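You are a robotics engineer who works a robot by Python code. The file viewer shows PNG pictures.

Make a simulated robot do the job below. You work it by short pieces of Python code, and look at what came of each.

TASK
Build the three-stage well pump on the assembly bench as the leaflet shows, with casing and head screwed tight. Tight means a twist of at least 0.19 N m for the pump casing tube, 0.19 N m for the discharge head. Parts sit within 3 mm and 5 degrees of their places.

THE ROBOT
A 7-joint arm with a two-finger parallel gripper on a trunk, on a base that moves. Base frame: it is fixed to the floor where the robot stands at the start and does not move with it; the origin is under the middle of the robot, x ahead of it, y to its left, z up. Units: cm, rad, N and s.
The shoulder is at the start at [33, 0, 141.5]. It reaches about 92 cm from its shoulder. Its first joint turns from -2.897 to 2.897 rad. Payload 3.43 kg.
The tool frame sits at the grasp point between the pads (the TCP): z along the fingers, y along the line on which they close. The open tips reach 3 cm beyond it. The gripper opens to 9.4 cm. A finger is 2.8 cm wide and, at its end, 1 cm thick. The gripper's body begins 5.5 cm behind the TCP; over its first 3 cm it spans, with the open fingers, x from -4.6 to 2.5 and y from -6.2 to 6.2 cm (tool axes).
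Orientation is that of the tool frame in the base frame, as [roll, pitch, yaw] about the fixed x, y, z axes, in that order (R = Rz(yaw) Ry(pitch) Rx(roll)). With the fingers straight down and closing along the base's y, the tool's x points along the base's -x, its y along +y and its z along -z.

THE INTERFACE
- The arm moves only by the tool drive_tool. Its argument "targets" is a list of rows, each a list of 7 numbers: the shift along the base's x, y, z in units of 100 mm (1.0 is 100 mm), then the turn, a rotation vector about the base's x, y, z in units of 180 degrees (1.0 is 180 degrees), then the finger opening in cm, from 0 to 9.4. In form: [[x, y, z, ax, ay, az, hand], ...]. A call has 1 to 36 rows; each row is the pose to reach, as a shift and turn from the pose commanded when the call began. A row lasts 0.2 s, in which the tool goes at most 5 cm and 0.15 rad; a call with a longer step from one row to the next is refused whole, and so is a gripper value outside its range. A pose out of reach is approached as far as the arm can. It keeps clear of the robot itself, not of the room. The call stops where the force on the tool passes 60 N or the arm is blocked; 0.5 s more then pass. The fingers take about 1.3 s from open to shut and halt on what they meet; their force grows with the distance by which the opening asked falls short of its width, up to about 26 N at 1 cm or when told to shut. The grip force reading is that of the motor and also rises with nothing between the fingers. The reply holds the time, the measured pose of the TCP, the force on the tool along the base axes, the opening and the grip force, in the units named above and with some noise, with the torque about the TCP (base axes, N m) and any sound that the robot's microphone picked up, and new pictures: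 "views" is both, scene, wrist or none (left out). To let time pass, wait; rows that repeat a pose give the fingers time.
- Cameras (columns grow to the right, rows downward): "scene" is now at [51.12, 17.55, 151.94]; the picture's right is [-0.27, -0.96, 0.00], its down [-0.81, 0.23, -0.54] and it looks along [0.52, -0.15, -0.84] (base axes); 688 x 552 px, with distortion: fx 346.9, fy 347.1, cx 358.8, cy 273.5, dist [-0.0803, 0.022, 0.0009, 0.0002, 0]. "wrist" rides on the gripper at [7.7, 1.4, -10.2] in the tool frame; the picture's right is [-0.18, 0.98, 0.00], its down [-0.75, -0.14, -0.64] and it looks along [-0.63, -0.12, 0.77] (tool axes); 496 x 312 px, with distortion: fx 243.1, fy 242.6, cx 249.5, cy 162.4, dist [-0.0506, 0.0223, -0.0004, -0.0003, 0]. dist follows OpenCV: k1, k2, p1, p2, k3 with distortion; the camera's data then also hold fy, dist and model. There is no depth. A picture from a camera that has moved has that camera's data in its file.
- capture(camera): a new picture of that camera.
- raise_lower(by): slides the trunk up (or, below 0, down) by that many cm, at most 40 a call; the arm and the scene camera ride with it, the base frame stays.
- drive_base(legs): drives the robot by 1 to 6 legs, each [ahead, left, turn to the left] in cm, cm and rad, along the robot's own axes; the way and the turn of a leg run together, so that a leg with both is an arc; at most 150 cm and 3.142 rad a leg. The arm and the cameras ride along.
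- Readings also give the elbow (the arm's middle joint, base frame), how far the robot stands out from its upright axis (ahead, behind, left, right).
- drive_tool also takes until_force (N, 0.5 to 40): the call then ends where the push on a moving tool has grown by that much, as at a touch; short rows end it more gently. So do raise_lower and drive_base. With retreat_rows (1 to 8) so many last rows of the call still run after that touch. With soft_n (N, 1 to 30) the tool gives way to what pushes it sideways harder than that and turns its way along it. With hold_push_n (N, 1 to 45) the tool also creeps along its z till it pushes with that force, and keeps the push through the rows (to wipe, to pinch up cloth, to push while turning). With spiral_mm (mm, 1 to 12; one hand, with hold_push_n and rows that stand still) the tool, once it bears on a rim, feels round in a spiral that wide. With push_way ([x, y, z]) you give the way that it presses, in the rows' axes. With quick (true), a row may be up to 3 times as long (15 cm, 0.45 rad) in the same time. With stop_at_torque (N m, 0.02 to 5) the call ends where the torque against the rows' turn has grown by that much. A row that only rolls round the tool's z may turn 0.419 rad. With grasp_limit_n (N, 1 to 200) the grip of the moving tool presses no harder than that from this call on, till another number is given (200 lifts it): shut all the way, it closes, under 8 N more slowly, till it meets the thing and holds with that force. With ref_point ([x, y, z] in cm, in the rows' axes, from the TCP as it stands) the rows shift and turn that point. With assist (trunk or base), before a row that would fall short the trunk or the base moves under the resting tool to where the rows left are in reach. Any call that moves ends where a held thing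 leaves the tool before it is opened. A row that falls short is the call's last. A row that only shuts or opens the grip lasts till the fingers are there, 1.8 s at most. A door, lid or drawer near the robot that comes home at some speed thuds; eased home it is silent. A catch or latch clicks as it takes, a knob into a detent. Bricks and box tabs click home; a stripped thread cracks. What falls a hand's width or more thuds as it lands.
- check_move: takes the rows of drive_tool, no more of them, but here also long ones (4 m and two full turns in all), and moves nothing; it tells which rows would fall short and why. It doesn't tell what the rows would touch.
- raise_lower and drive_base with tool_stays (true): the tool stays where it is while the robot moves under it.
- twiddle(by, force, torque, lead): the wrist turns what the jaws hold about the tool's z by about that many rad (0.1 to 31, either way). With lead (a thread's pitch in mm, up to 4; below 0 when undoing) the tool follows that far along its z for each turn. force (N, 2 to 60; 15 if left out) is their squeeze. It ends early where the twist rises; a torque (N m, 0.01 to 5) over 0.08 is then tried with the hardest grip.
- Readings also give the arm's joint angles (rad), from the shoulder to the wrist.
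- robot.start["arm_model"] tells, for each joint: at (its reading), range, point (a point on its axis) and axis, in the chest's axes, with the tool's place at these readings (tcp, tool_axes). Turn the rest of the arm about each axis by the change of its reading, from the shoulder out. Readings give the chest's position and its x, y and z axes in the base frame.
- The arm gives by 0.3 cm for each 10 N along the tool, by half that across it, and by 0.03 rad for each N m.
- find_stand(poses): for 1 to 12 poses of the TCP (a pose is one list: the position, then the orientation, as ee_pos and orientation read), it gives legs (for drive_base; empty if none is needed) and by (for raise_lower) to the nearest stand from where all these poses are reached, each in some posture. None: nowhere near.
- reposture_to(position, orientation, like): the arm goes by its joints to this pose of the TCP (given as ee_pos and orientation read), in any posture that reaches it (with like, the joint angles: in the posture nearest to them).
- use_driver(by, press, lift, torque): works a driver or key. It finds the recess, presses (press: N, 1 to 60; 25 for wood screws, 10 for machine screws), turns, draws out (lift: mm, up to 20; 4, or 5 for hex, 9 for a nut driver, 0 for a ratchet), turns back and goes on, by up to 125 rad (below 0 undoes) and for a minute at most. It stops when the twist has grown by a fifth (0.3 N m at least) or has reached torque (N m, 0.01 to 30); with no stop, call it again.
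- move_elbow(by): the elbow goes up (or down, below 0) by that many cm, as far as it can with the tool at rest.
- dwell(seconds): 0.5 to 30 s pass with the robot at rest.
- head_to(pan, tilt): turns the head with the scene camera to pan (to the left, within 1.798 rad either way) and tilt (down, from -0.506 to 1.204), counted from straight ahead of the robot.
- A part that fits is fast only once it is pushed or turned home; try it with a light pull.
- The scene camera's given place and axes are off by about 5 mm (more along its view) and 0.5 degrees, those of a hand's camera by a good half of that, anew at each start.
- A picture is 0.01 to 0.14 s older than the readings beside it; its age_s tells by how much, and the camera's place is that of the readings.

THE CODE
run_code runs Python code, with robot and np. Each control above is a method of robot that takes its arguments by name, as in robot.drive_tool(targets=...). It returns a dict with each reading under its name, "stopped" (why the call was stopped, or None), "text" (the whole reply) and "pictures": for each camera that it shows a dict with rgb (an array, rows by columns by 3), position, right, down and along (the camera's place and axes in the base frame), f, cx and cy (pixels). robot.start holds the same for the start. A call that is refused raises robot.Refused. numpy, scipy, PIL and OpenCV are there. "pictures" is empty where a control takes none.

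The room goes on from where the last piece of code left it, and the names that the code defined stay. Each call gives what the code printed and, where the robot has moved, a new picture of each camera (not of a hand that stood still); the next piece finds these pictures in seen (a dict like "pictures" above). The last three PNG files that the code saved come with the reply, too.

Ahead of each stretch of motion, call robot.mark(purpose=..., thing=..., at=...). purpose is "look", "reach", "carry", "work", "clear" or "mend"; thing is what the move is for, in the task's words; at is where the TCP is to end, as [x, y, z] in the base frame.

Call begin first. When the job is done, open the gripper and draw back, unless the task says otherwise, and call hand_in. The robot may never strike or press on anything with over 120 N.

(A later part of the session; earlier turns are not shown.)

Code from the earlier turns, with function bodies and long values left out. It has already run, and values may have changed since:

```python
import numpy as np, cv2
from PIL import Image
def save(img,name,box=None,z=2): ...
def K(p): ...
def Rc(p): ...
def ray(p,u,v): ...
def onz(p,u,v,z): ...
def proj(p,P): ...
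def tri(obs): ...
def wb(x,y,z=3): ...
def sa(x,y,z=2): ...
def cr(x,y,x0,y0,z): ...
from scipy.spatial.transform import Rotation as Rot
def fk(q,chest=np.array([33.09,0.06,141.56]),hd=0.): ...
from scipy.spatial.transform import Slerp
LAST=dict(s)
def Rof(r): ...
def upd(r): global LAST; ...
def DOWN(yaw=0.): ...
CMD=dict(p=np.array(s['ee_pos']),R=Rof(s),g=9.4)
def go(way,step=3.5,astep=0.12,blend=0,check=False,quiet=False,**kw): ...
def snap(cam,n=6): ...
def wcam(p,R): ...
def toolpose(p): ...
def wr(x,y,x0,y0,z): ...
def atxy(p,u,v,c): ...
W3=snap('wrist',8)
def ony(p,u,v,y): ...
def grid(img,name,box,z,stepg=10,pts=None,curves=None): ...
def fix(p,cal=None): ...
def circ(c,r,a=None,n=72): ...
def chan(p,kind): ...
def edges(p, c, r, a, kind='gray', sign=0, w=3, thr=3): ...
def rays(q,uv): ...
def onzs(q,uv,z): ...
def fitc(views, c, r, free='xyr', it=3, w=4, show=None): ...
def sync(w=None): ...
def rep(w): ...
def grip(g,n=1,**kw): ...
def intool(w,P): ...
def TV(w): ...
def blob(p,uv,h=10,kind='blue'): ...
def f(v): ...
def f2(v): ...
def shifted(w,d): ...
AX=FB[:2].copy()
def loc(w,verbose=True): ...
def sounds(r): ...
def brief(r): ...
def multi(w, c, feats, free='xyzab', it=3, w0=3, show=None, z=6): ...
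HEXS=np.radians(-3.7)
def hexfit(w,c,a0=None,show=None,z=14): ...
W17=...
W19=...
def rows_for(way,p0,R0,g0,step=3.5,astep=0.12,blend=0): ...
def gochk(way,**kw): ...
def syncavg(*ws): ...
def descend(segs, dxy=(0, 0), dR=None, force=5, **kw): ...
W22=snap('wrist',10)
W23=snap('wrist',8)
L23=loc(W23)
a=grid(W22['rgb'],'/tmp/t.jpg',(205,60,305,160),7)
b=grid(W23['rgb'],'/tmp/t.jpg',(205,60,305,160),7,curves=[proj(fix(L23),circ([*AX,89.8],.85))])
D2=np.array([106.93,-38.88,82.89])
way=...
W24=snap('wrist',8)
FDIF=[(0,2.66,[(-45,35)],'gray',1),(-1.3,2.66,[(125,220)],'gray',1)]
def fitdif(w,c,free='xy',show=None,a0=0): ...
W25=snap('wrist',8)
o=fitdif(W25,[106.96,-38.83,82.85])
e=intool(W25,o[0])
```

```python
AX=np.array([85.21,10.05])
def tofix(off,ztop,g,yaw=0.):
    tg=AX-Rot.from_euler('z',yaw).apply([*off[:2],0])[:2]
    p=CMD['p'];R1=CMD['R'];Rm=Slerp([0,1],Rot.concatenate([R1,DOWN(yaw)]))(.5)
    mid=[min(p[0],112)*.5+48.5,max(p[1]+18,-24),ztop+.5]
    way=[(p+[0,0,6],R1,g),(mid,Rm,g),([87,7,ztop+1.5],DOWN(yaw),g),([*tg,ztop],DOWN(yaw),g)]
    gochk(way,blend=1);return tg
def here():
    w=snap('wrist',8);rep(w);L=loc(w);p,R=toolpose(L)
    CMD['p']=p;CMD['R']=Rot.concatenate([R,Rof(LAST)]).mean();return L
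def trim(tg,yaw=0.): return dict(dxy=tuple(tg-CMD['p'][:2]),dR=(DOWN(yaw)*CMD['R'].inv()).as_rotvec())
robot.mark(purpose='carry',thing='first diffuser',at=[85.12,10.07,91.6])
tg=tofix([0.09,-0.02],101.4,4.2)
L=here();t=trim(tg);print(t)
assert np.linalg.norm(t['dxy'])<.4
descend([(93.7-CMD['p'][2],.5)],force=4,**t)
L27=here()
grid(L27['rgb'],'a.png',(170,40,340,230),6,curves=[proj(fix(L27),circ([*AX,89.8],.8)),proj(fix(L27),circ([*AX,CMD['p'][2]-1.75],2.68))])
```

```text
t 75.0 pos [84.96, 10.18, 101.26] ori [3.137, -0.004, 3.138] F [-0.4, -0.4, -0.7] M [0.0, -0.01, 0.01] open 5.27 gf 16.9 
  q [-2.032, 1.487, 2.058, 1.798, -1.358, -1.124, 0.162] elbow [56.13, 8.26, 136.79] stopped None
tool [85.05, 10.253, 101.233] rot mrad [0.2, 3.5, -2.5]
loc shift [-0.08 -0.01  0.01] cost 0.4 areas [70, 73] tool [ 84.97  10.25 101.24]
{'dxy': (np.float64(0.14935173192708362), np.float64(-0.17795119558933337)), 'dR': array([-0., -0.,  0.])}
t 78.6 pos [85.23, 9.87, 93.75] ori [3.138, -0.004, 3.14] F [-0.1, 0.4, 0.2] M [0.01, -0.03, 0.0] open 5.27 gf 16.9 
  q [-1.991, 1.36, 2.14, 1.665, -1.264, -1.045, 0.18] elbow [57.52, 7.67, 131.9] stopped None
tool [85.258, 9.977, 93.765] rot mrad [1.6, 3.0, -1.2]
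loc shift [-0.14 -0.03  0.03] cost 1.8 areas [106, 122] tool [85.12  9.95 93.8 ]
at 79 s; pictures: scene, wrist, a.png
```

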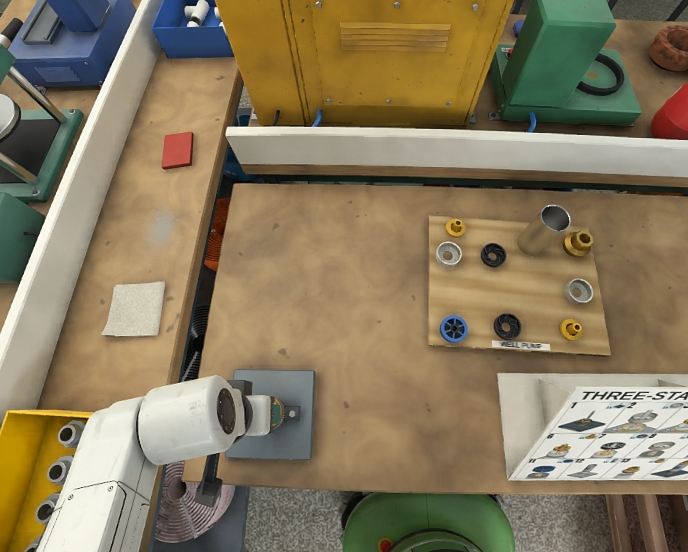

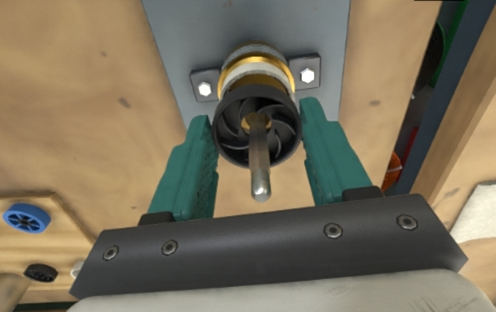

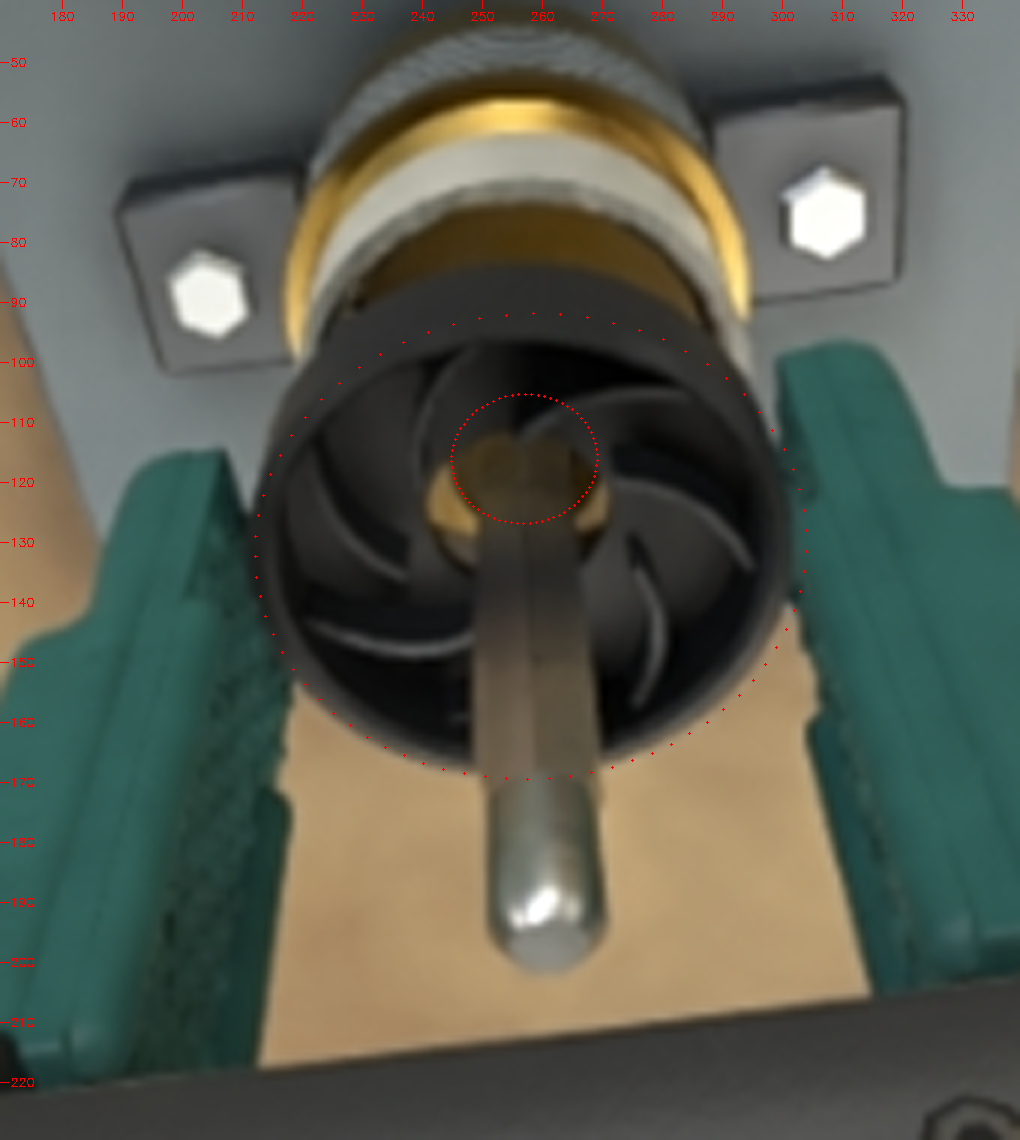

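```python
t=trim(tg);print(t)
descend([(91.35-CMD['p'][2],.2)],force=5,**t)
L28=here()
grid(L28['rgb'],'a.png',(170,40,340,230),6,curves=[proj(fix(L28),circ([*AX,89.8],.8)),proj(fix(L28),circ([*AX,89.8],2.68))])
```

```text
{'dxy': (np.float64(-0.001583623323611505), np.float64(0.11925946534677934)), 'dR': array([-0., -0.,  0.])}
t 81.5 pos [85.17, 10.04, 91.37] ori [3.138, 0.0, -3.14] F [-0.7, 0.0, 4.7] M [-0.09, 0.04, 0.02] open 5.27 gf 16.6 
  q [-1.984, 1.314, 2.155, 1.609, -1.243, -1.019, 0.199] elbow [57.97, 7.52, 130.04] stopped None
tool [85.246, 10.143, 91.382] rot mrad [-0.7, -1.4, 1.2]
loc shift [-0.07 -0.06  0.08] cost 1.2 areas [126, 146] tool [85.18 10.08 91.46]
at 82 s; pictures: scene, wrist, a.png
```

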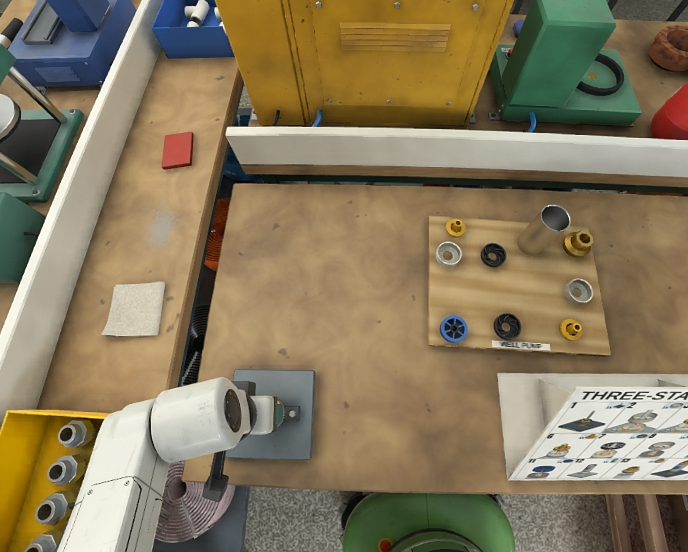

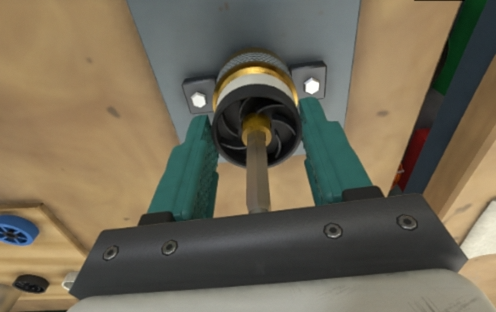

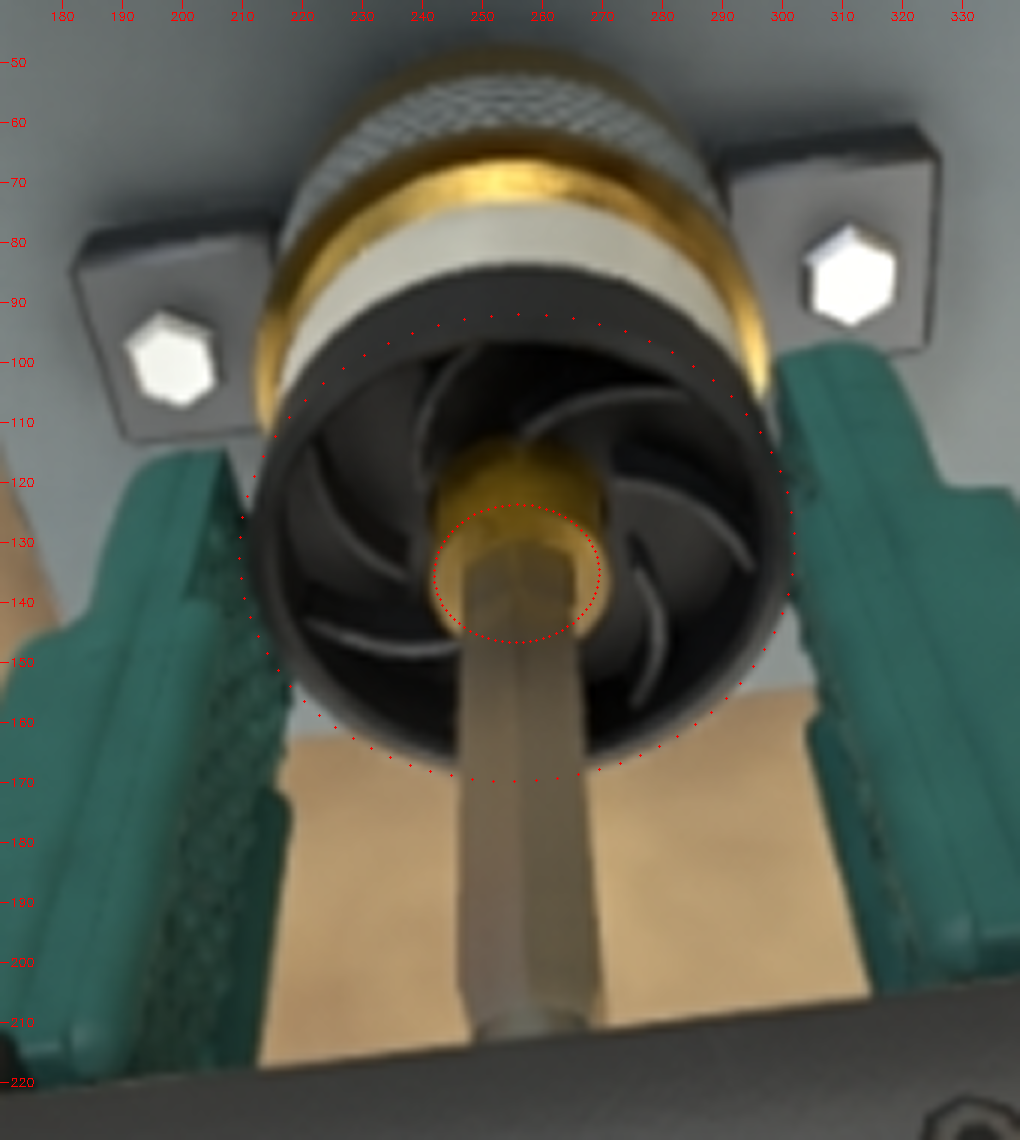

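```python
def leave(g1,g2,P,zh,yaw=0.,thing='',nxt='',zg=0):
    robot.mark(purpose='clear',thing=thing,at=(CMD['p']+[0,0,4]).tolist())
    grip(g1)
    w=snap('wrist',8);L=loc(w)
    robot.mark(purpose='reach',thing=nxt,at=[float(P[0]),float(P[1]),zg])
    p=CMD['p'];R=CMD['R'];zc=max(100.5,p[2]+3)
    way=[(p+[0,0,1.0],R,g1),([p[0]+.3,p[1],zc],R,g2),([92,2,zc+1.5],DOWN(yaw*.2),g2),([max(P[0]-3,101),P[1]+10,98],DOWN(yaw*.85),g2),([*P[:2],zh+4.5],DOWN(yaw),g2),([*P[:2],zh],DOWN(yaw),g2)]
    gochk(way,blend=.8);return L
def fitbowl(w,c,free='xy',show=None,a0=0):
    o=fitc([(w,[(a0-55,a0+50),(a0+120,a0+235)],'blue',-1)],c,2.73,free,w=5,it=4,show=show);print('bowl',o);return o
def pickbowl(P,yaw=0.):
    a0=np.degrees(yaw)
    w=snap('wrist',8);rep(w);o=fitbowl(w,[*P[:2],83.1],a0=a0);assert o[1]<.03 and o[2][0]>40 and np.linalg.norm(o[0][:2]-P[:2])<.7
    p,R=toolpose(w);CMD['p']=(CMD['p']+p+np.array(LAST['ee_pos']))/3;CMD['R']=Rot.concatenate([CMD['R'],R,Rof(LAST)]).mean()
    descend([(84.75-CMD['p'][2],.5)],force=3,**trim(o[0][:2],yaw));assert not LAST['stopped']
    w=snap('wrist',8);rep(w);o=fitbowl(w,[*o[0][:2],83.1],a0=a0);e=intool(w,o[0]);print(e);assert np.linalg.norm(e[:2])<.4 and o[1]<.03 and o[2][0]>40
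    z=CMD['p'][2];grip(4.2,grasp_limit_n=18)
    w2=snap('wrist',8);syncavg(w2);z=(z+2*CMD['p'][2])/3
    o=fitbowl(TV(w2),[0,0,83.1-z],show='b.png');o2=fitbowl(TV(w2),o[0][:3],'xyz');return (o[0][:3]+o2[0][:3])/2
B1=np.array([116.08,-27.6])
L29=leave(6.4,7.4,B1,87.6,thing='first diffuser',nxt='second stage bowl',zg=84.75)
grid(L29['rgb'],'a.png',(170,40,340,230),5)
HB=pickbowl(B1);print(HB)
```

```text
t 83.4 pos [85.17, 10.11, 91.7] ori [3.138, 0.0, -3.14] F [0.4, -0.1, 0.1] M [0.01, 0.03, -0.04] open 6.35 gf 0.0 
  q [-1.986, 1.319, 2.154, 1.618, -1.243, -1.023, 0.195] elbow [57.52, 7.22, 130.29] stopped None
  >> ['mean force: [0.24, 0.04, 0.42]']
loc shift [-0.02 -0.1   0.03] cost 1.7 areas [125, 148] tool [85.18 10.02 91.75]
t 89.3 pos [116.14, -27.69, 87.57] ori [3.138, 0.0, -3.14] F [0.1, -0.3, 0.4] M [-0.01, 0.02, 0.03] open 7.37 gf 0.1 
  q [-0.777, 1.021, 1.813, 1.257, -1.087, -1.208, -0.644] elbow [93.89, -7.11, 121.52] stopped None
tool [116.212, -27.621, 87.528] rot mrad [-0.3, -2.3, -1.0]
bowl (array([116.13, -27.59,  83.1 ,   2.73]), 0.006, [53])
t 90.9 pos [116.26, -27.61, 84.59] ori [3.138, -0.002, -3.14] F [0.8, -0.5, 0.2] M [0.0, 0.05, 0.03] open 7.37 gf 0.0 
  q [-0.752, 0.974, 1.81, 1.169, -1.07, -1.162, -0.602] elbow [93.8, -8.5, 120.02] stopped None
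tool [116.106, -27.61, 84.691] rot mrad [1.5, -1.7, -0.7]
bowl (array([116.04, -27.66,  83.1 ,   2.73]), 0.011, [54])
[ 0.07 -0.05  1.59]
t 92.7 pos [116.13, -27.58, 84.62] ori [-3.134, 0.0, -3.139] F [-0.9, -0.3, 1.5] M [-0.02, 0.02, -0.02] open 5.26 gf 14.7 
  q [-0.75, 0.988, 1.829, 1.168, -1.094, -1.145, -0.6] elbow [93.8, -8.36, 120.59] stopped None
  >> ['mean force: [-0.22, -0.05, 0.41]']
bowl (array([-0.03, -0.03, -1.57,  2.73]), 0.009, [50])
bowl (array([-0.04, -0.02, -1.55,  2.73]), 0.008, [50])
[-0.04 -0.02 -1.56]
at 93 s; pictures: scene, wrist, a.png, b.png
```

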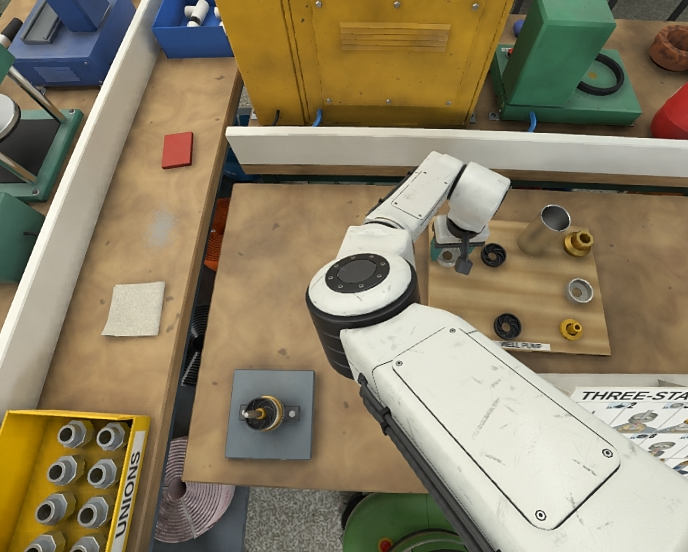

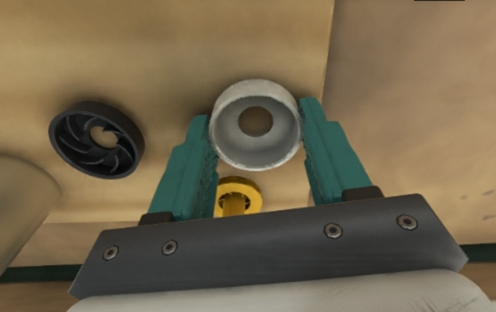

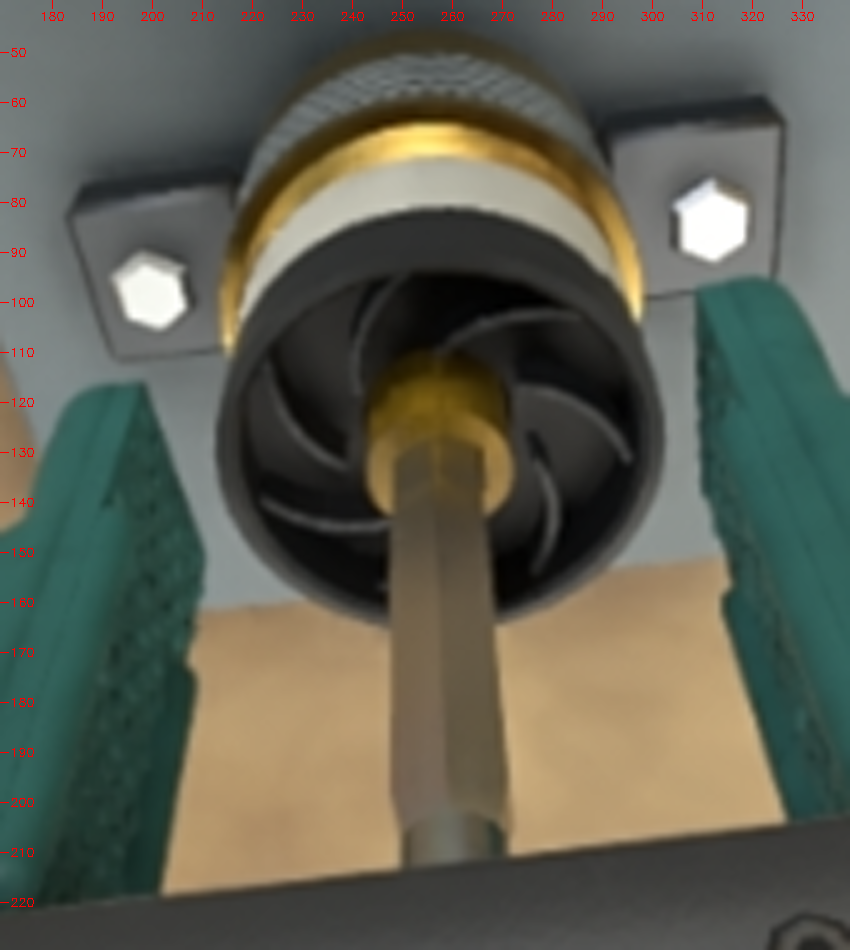

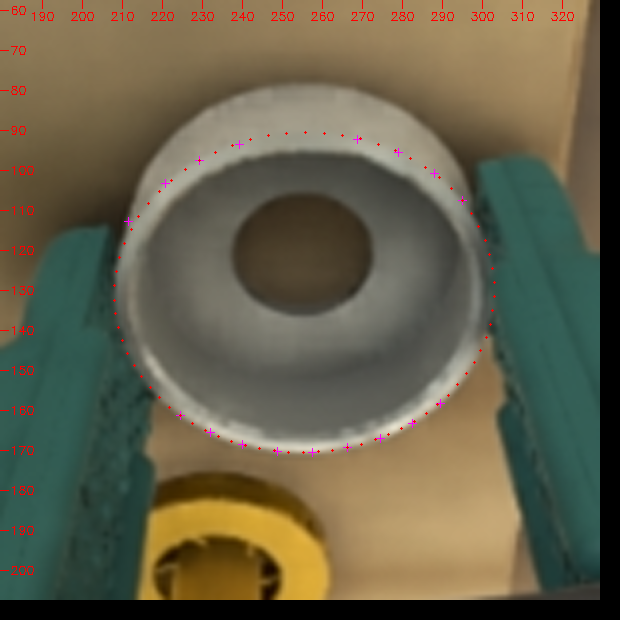

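```python
def place(off,zseat,g,zstop,ztop=101.4,extra=.22):
    tg=tofix(off,ztop,g)
    pc,Rc_=CMD['p'].copy(),CMD['R'];L=here();CMD['p']=(CMD['p']+pc)/2;CMD['R']=Rot.concatenate([CMD['R'],Rc_]).mean();t=trim(tg);print(t)
    assert np.linalg.norm(t['dxy'])<.3
    descend([(zstop-CMD['p'][2],.5)],force=4,**t);assert not LAST['stopped']
    L=here();t=trim(tg);print(t);assert np.linalg.norm(t['dxy'])<.3
    descend([(zseat-extra-CMD['p'][2],.2)],force=5,**t)
    return here()
robot.mark(purpose='carry',thing='second stage bowl',at=[85.25,10.07,92.9])
L30=place(HB,92.9,4.2,94.0)
grid(L30['rgb'],'a.png',(170,40,340,230),6,curves=[proj(fix(L30),circ([*AX,91.3],2.72))])
```

```text
t 97.4 pos [85.28, 10.15, 101.28] ori [3.139, 0.0, -3.141] F [0.8, 0.3, 0.0] M [0.0, -0.01, 0.0] open 5.26 gf 15.6 
  q [-2.035, 1.471, 2.04, 1.801, -1.347, -1.141, 0.155] elbow [55.89, 8.26, 136.25] stopped None
tool [85.388, 10.114, 101.378] rot mrad [-1.0, -0.9, -0.8]
loc shift [-0.07 -0.   -0.03] cost 0.3 areas [70, 76] tool [ 85.31  10.11 101.35]
{'dxy': (np.float64(-0.0337253762021561), np.float64(-0.018440968221550946)), 'dR': array([-0.,  0.,  0.])}
t 100.8 pos [85.13, 9.95, 94.03] ori [3.139, 0.0, -3.141] F [0.2, -0.5, 0.0] M [0.0, 0.01, 0.0] open 5.26 gf 15.0 
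  q [-2.007, 1.351, 2.124, 1.672, -1.253, -1.061, 0.183] elbow [56.86, 7.56, 131.55] stopped None
tool [85.185, 9.991, 94.074] rot mrad [1.3, -0.7, -1.5]
loc shift [-0.06  0.02  0.02] cost 0.3 areas [104, 119] tool [85.12 10.01 94.1 ]
{'dxy': (np.float64(0.12287576500558828), np.float64(0.06790615319657611)), 'dR': array([-0.,  0.,  0.])}
t 102.9 pos [85.26, 10.07, 92.61] ori [3.139, 0.0, -3.141] F [0.7, 0.1, -0.4] M [-0.01, 0.02, -0.02] open 5.26 gf 15.1 
  q [-1.997, 1.325, 2.131, 1.637, -1.241, -1.049, 0.195] elbow [57.42, 7.31, 130.48] stopped None
tool [85.31, 10.189, 92.852] rot mrad [1.9, -1.9, -0.1]
loc shift [-0.05 -0.09 -0.09] cost 1.1 areas [116, 135] tool [85.26 10.1  92.77]
at 103 s; pictures: scene, wrist, a.png
```

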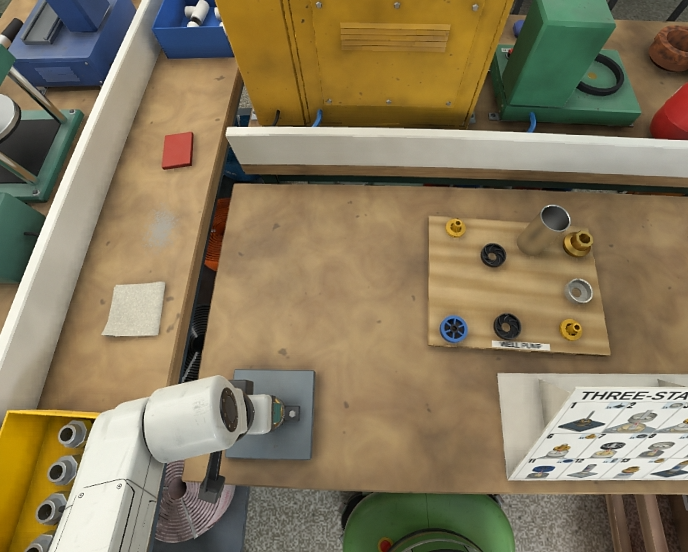

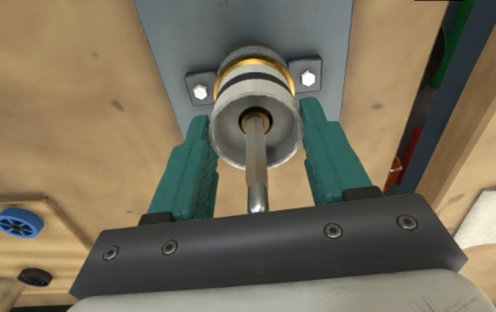

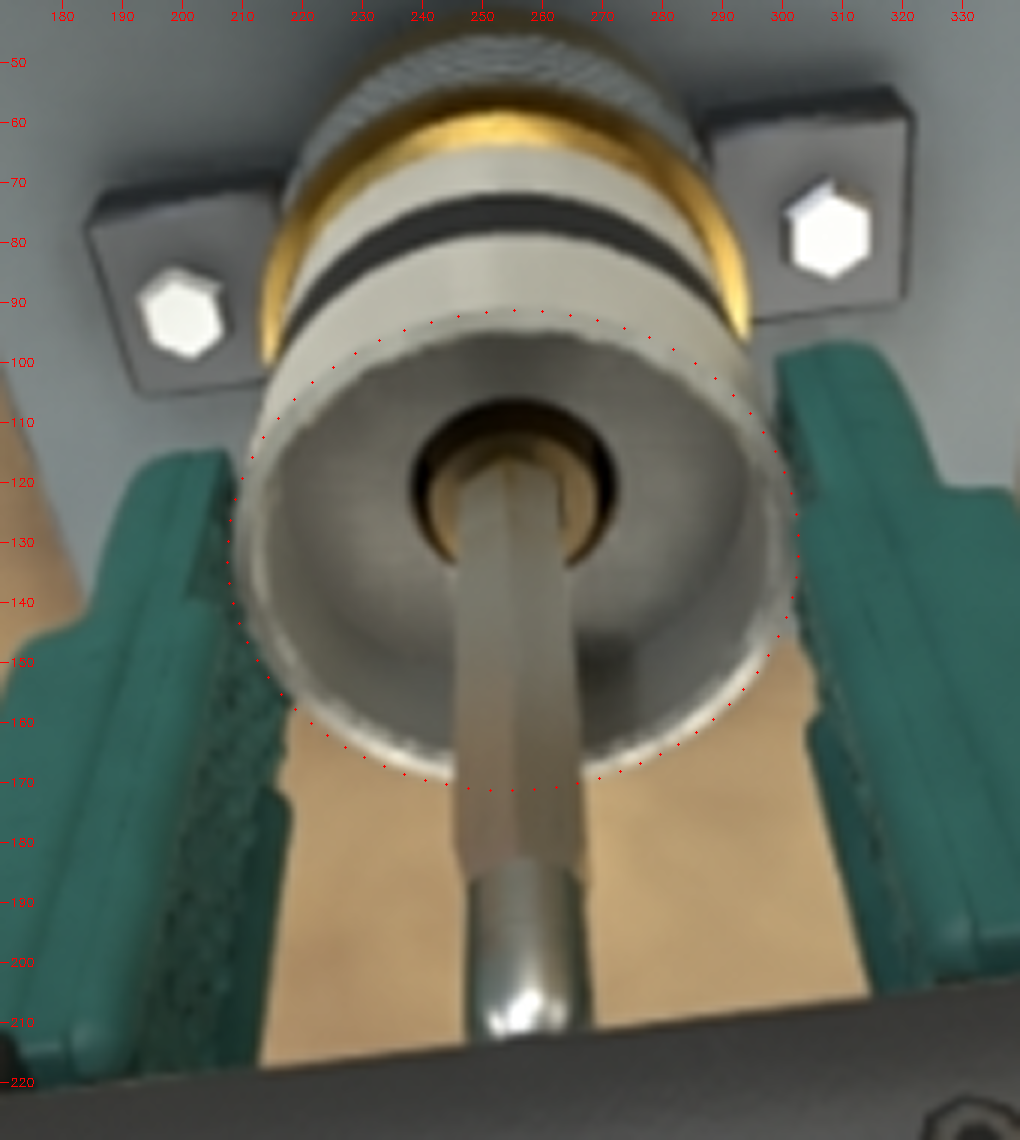

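```python
descend([(-.35,.12)],(-.02,-.03),force=4)
L31=here()
def seam(L,z,sg,kind='gray',r=2.68):
    o=fitc([(L,[(125,220)],kind,sg)],[*AX,z],r,'z',w=3);return round(o[0][2],2),o[1],o[2]
print(seam(L31,86.8,-1,'blue'),seam(L31,88.4,1),seam(L31,89.6,-1))
print(seam(L29,86.8,-1,'blue'),seam(L29,88.4,1))
grid(L31['rgb'],'a.png',(170,40,340,230),6)
```

```text
t 104.2 pos [85.28, 10.02, 92.59] ori [3.139, 0.0, -3.141] F [0.1, -0.6, 0.0] M [-0.02, 0.0, 0.03] open 5.26 gf 14.9 
  q [-1.997, 1.323, 2.131, 1.637, -1.239, -1.049, 0.194] elbow [57.06, 7.38, 130.46] stopped stopped in row 3: the force on the tool changed by as much as was asked; the commanded pose now lies on the row's line, as far along as the tool got
  >> ["stopped in row 3: the force on the tool changed by as much as was asked; the commanded pose now lies on the row's line, as far along as the tool got"]
tool [85.327, 10.149, 92.828] rot mrad [2.0, -2.7, -0.1]
loc shift [-0.06 -0.09 -0.09] cost 1.1 areas [117, 133] tool [85.27 10.05 92.74]
(np.float64(86.72), 0.018, [24]) (np.float64(88.37), 0.007, [24]) (np.float64(89.46), 0.006, [24])
(np.float64(86.99), 0.04, [21]) (np.float64(88.66), 0.022, [24])
at 104 s; pictures: scene, wrist, a.png
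```

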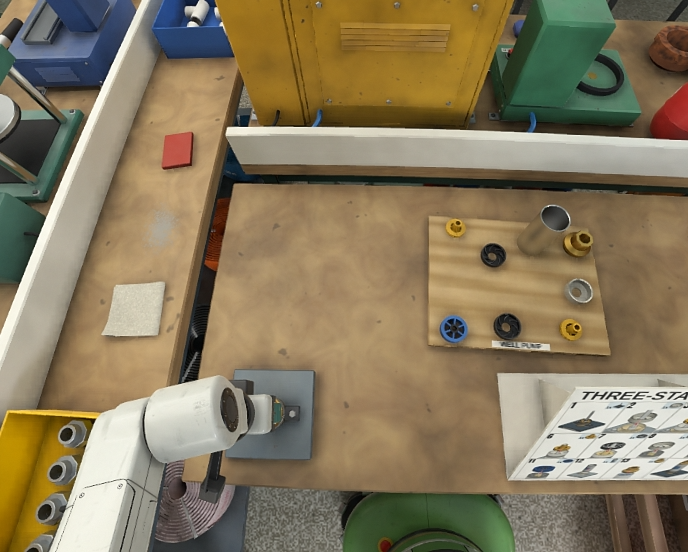

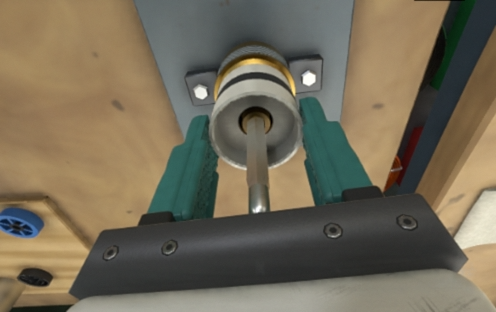

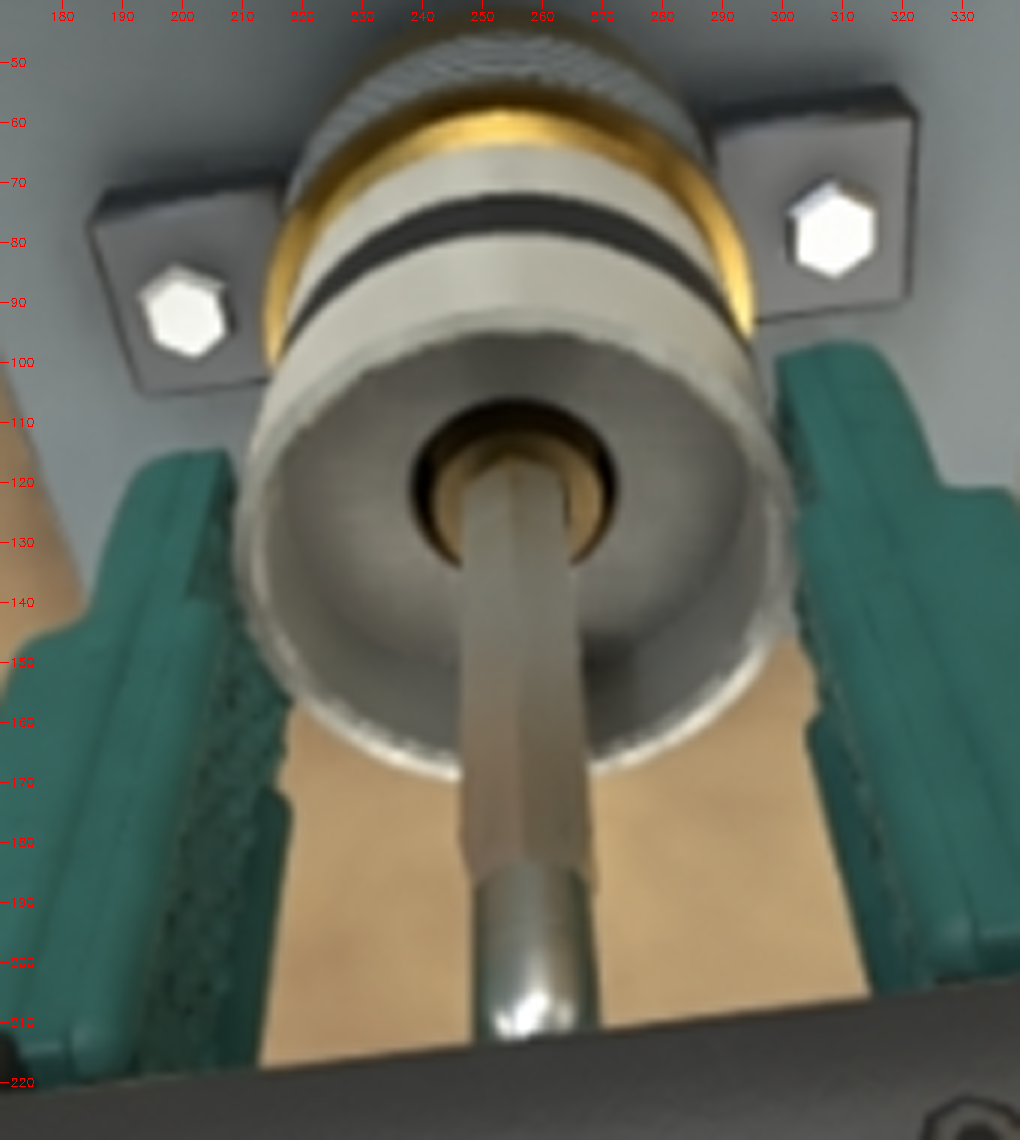

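```python
c=onz(fix(W19),96,18,84.1);h=hexfit(W19,c);h=hexfit(W19,[*h[:2],84.1]);I3=hexfit(W19,[*h[:2],84.1],show='a.png',z=8)
c=onz(fix(W3),*wb(897,541),84.1);h=hexfit(W3,c);I1=hexfit(W3,[*h[:2],84.1],show='b.png',z=10)
c=onz(fix(W19),477,239,84.1);h=hexfit(W19,c);h=hexfit(W19,[*h[:2],84.1])
c=onz(fix(W17),460,214,84.1);h=hexfit(W17,c);h=hexfit(W17,[*h[:2],84.1],show='c.png',z=10)
```

```text
hex [98.129, -51.315] yaw 1.2 af/2 0.523 res 0.004
hex [98.129, -51.316] yaw 1.1 af/2 0.523 res 0.004
hex [98.129, -51.316] yaw 1.0 af/2 0.523 res 0.004
hex [122.784, -30.352] yaw 28.3 af/2 0.475 res 0.013
hex [122.784, -30.352] yaw 30.0 af/2 0.474 res 0.015
hex [122.947, -30.393] yaw 29.6 af/2 0.493 res 0.014
hex [122.953, -30.384] yaw 27.9 af/2 0.497 res 0.017
hex [123.22, -30.113] yaw 26.4 af/2 0.504 res 0.011
hex [123.222, -30.114] yaw 25.7 af/2 0.505 res 0.012
at 104 s; pictures: a.png, b.png, c.png
```

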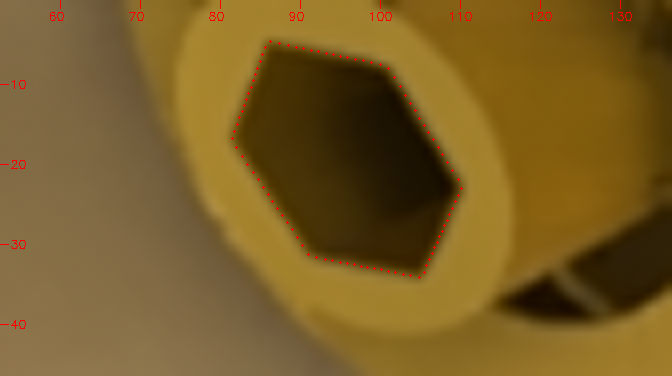

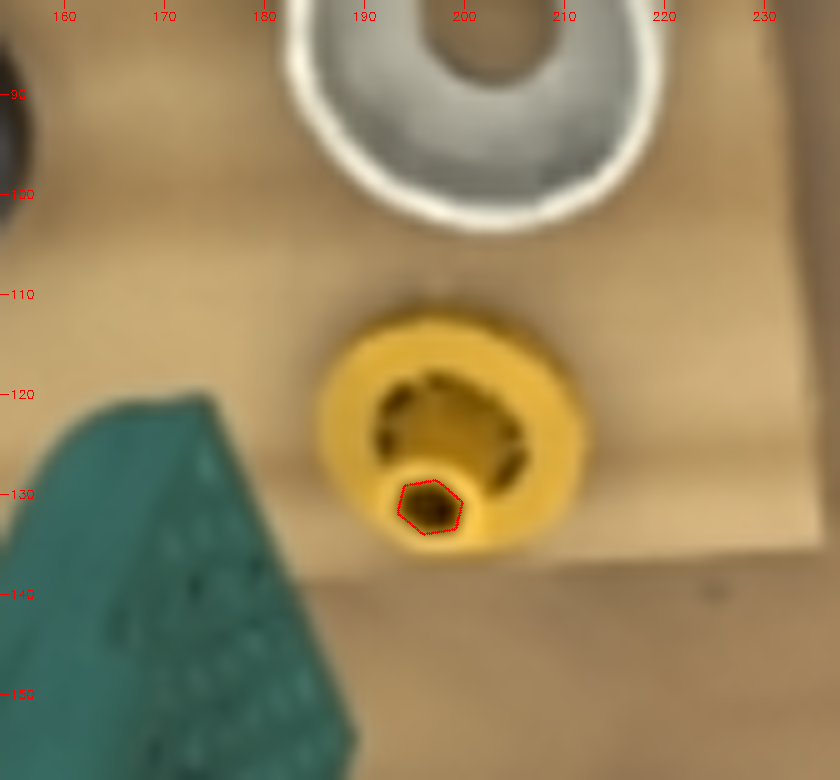

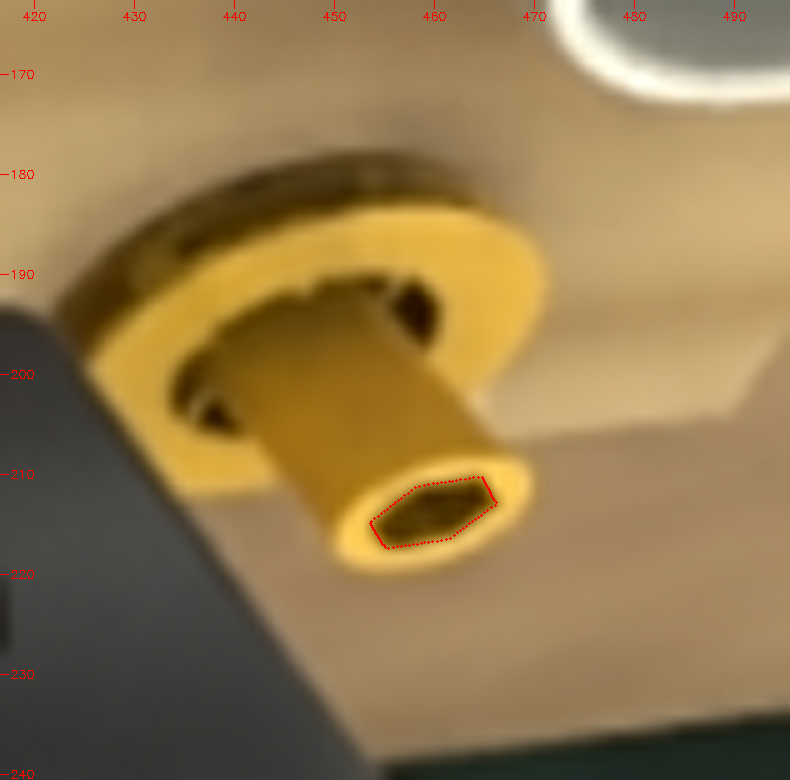

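```python
def hex2(w,c,z,show=None):
    import io,contextlib
    with contextlib.redirect_stdout(io.StringIO()):
        h=hexfit(w,[*c[:2],z]);h=hexfit(w,[*h[:2],z])
    return hexfit(w,[*h[:2],z],show=show,z=9)
def pickimp(P,yaw):
    w=snap('wrist',8);rep(w);h=hex2(w,P,84.1,'c.png');assert abs(h[3]-.51)<.035 and np.linalg.norm(h[:2]-P[:2])<.7
    p,R=toolpose(w);CMD['p']=(CMD['p']+p+np.array(LAST['ee_pos']))/3;CMD['R']=Rot.concatenate([CMD['R'],R,Rof(LAST)]).mean()
    descend([(85.8-CMD['p'][2],.5)],force=3,**trim(h[:2],yaw));assert not LAST['stopped']
    w=snap('wrist',8);rep(w);h=hex2(w,h,84.1);e=intool(w,[*h[:2],84.1]);print(e);assert np.linalg.norm(e[:2])<.4 and abs(h[3]-.51)<.035
    z=CMD['p'][2];grip(.6,grasp_limit_n=18)
    w2=snap('wrist',10);syncavg(w2);z=(z+2*CMD['p'][2])/3
    h=hex2(TV(w2),[-e[0],0],84.1-z,'b.png');return h,z
Y1=np.radians(-27.8);I1=np.array([122.8,-30.35])
L32=leave(6.4,3.4,I1,88.7,yaw=Y1,thing='second stage bowl',nxt='second impeller',zg=85.8)
print(seam(L32,86.8,-1,'blue'),seam(L32,88.4,1),seam(L32,89.6,-1))
grid(L32['rgb'],'a.png',(170,40,340,230),5)
HI,zi=pickimp(I1,Y1);print(HI,zi)
```

```text
t 105.3 pos [85.24, 9.95, 92.74] ori [3.139, 0.0, -3.141] F [0.1, -0.2, 1.0] M [-0.02, -0.04, 0.03] open 6.34 gf 0.2 
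  q [-1.998, 1.325, 2.131, 1.642, -1.237, -1.051, 0.19] elbow [57.33, 7.31, 130.68] stopped None
  >> ['mean force: [-0.09, 0.16, -0.12]']
loc shift [-0.1   0.06 -0.02] cost 0.9 areas [118, 135] tool [85.28  9.96 92.79]
t 110.6 pos [122.78, -30.34, 88.61] ori [-3.137, -0.003, 2.659] F [0.2, 0.6, 0.8] M [-0.01, 0.01, 0.01] open 3.35 gf 0.1 
  q [-0.539, 1.077, 1.749, 0.948, -1.251, -1.159, -0.042] elbow [98.72, -12.81, 123.38] stopped None
(np.float64(86.73), 0.011, [24]) (np.float64(88.39), 0.021, [24]) (np.float64(89.5), 0.032, [24])
tool [122.954, -30.372, 88.615] rot mrad [-5.7, 1.9, -483.6]
hex [122.841, -30.435] yaw 28.8 af/2 0.513 res 0.007
t 112.1 pos [122.84, -30.61, 85.9] ori [3.14, -0.006, 2.658] F [0.1, -0.1, 0.2] M [-0.04, 0.0, 0.04] open 3.35 gf 0.1 
  q [-0.494, 1.033, 1.733, 0.846, -1.237, -1.119, 0.005] elbow [98.68, -14.52, 122.11] stopped None
tool [123.011, -30.472, 85.919] rot mrad [3.3, 5.7, -484.9]
hex [122.871, -30.479] yaw 26.4 af/2 0.518 res 0.007
[ 0.11 -0.08  1.82]
t 113.6 pos [122.92, -30.49, 85.82] ori [3.138, -0.002, 2.658] F [0.0, 0.9, 1.9] M [0.05, -0.01, -0.02] open 1.61 gf 15.0 
  q [-0.497, 1.031, 1.733, 0.852, -1.23, -1.114, -0.002] elbow [98.3, -14.98, 122.12] stopped None
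  >> ['mean force: [0.14, -0.17, 0.0]']
hex [-0.159, -0.007] yaw -5.1 af/2 0.521 res 0.011
[-0.16 -0.01 -0.09  0.52] 85.8130222867827
at 114 s; pictures: scene, wrist, a.png, c.png, b.png
```

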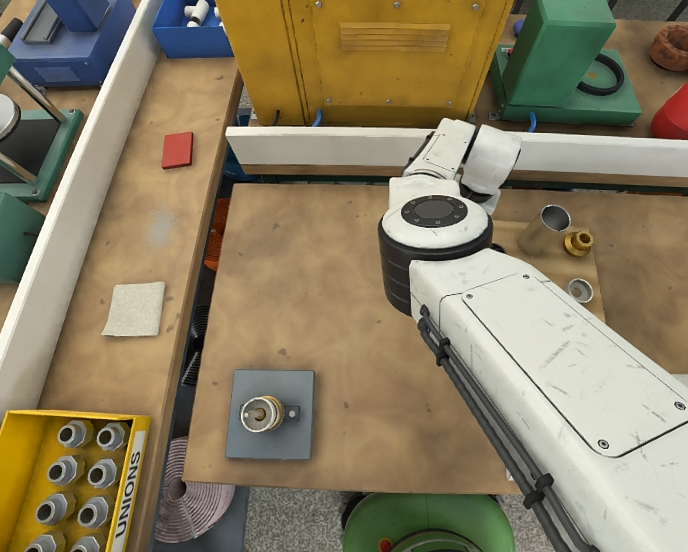

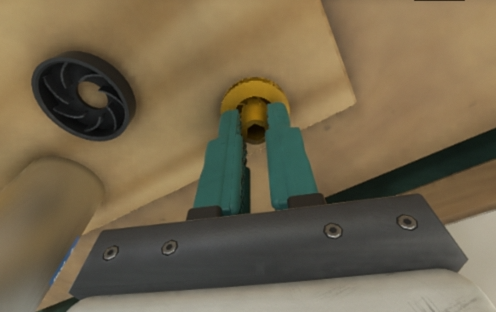

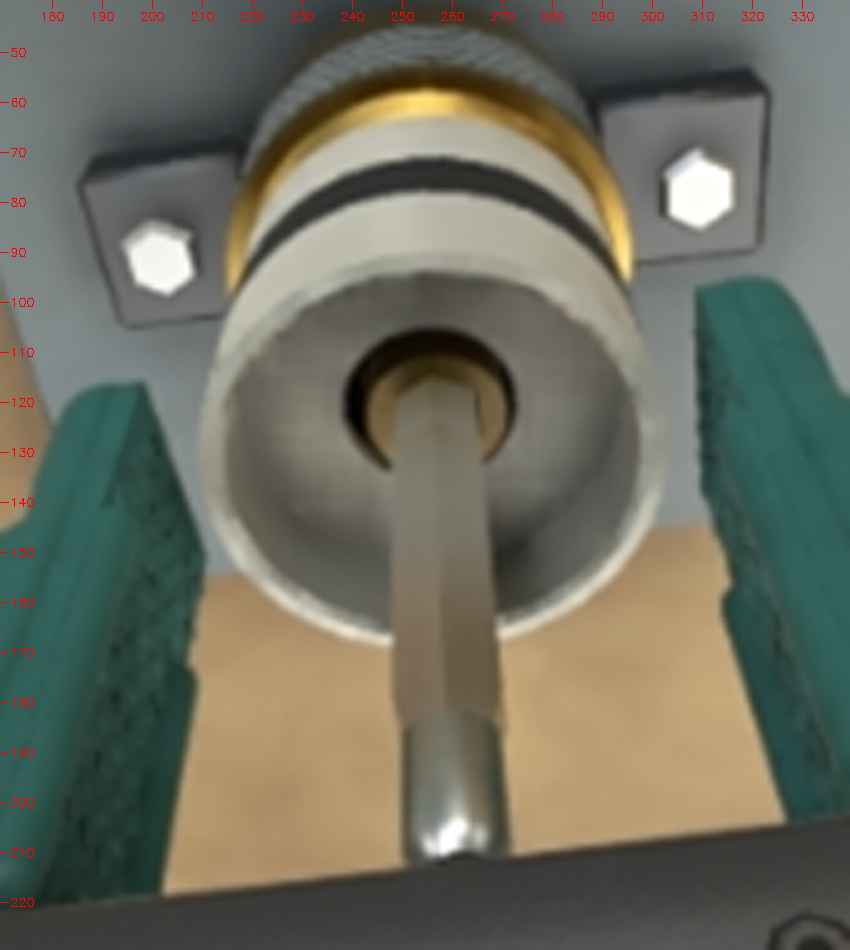

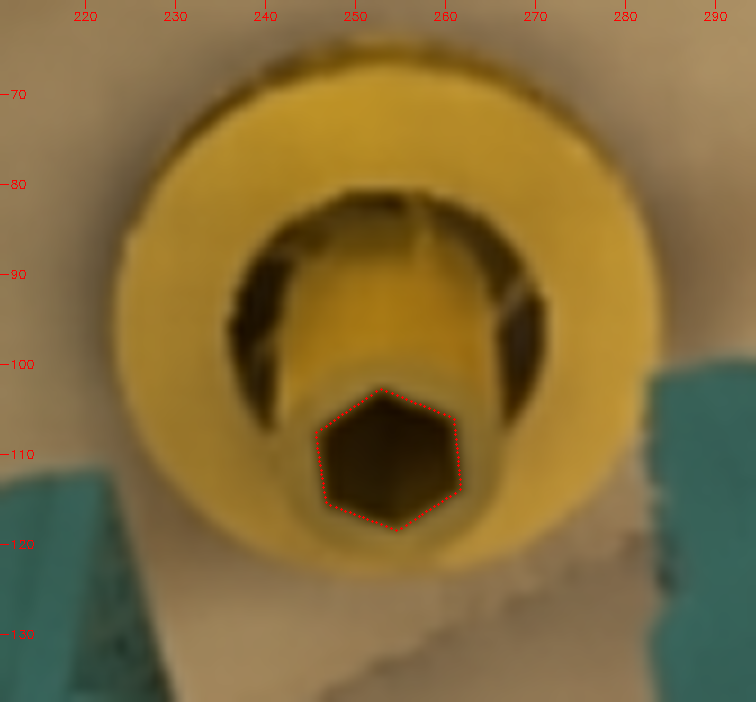

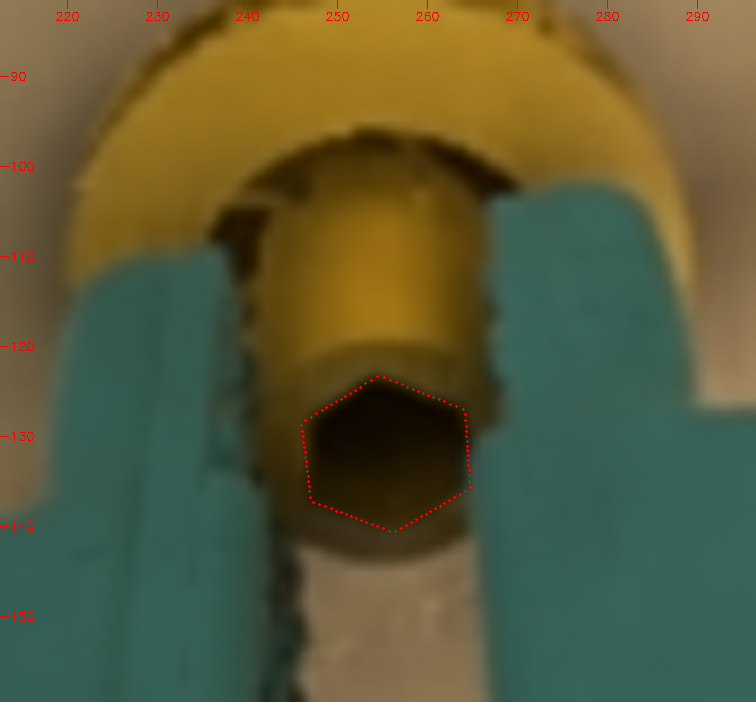

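```python
def placeimp(HI,zseat):
    YF=HEXS-HI[2]
    tg=tofix([HI[0]-.04,HI[1]],102.3,.6,YF)
    pc,Rc_=CMD['p'].copy(),CMD['R'];L=here();CMD['p']=CMD['p']*.65+pc*.35;CMD['R']=Rot.concatenate([CMD['R'],Rc_]).mean();t=trim(tg,YF);print(tg,t)
    assert np.linalg.norm(t['dxy'])<.3
    z=CMD['p'][2]
    descend([(99.7-z,.2),(zseat+.7-z,.4),(zseat-.25-z,.16)],force=6.5,**t)
    return here()
robot.mark(purpose='carry',thing='second impeller',at=[85.4,10.06,94.3])
L33=placeimp(HI,94.3)
grid(L33['rgb'],'a.png',(170,40,340,230),6)
```

```text
t 118.5 pos [85.52, 10.25, 102.21] ori [3.139, 0.001, -3.115] F [-0.3, 1.3, 0.2] M [0.02, 0.0, 0.03] open 1.61 gf 15.4 
  q [-2.037, 1.489, 2.028, 1.81, -1.363, -1.15, 0.134] elbow [55.7, 8.06, 136.83] stopped None
tool [85.493, 10.34, 102.266] rot mrad [0.7, -2.2, 23.7]
loc shift [-0.08 -0.05  0.03] cost 0.9 areas [69, 69] tool [ 85.42  10.29 102.29]
[85.41 10.06] {'dxy': (np.float64(-0.0056850988688523785), np.float64(-0.1488526668865635)), 'dR': array([-0.,  0., -0.])}
t 123.5 pos [85.45, 9.97, 97.04] ori [-3.139, 0.0, -3.116] F [2.1, 0.8, -1.0] M [0.04, -0.08, 0.0] open 1.61 gf 14.6 
  q [-2.018, 1.393, 2.08, 1.724, -1.292, -1.107, 0.154] elbow [56.5, 8.01, 133.16] stopped stopped in row 22: the force on the tool changed by as much as was asked; the commanded pose now lies on the row's line, as far along as the tool got
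  >> ["stopped in row 22: the force on the tool changed by as much as was asked; the commanded pose now lies on the row's line, as far along as the tool got"]
tool [85.617, 10.054, 97.087] rot mrad [-3.5, -1.6, 23.2]
loc shift [-0.16 -0.    0.01] cost 1.4 areas [89, 98] tool [85.46 10.05 97.1 ]
at 123 s; pictures: scene, wrist, a.png
```

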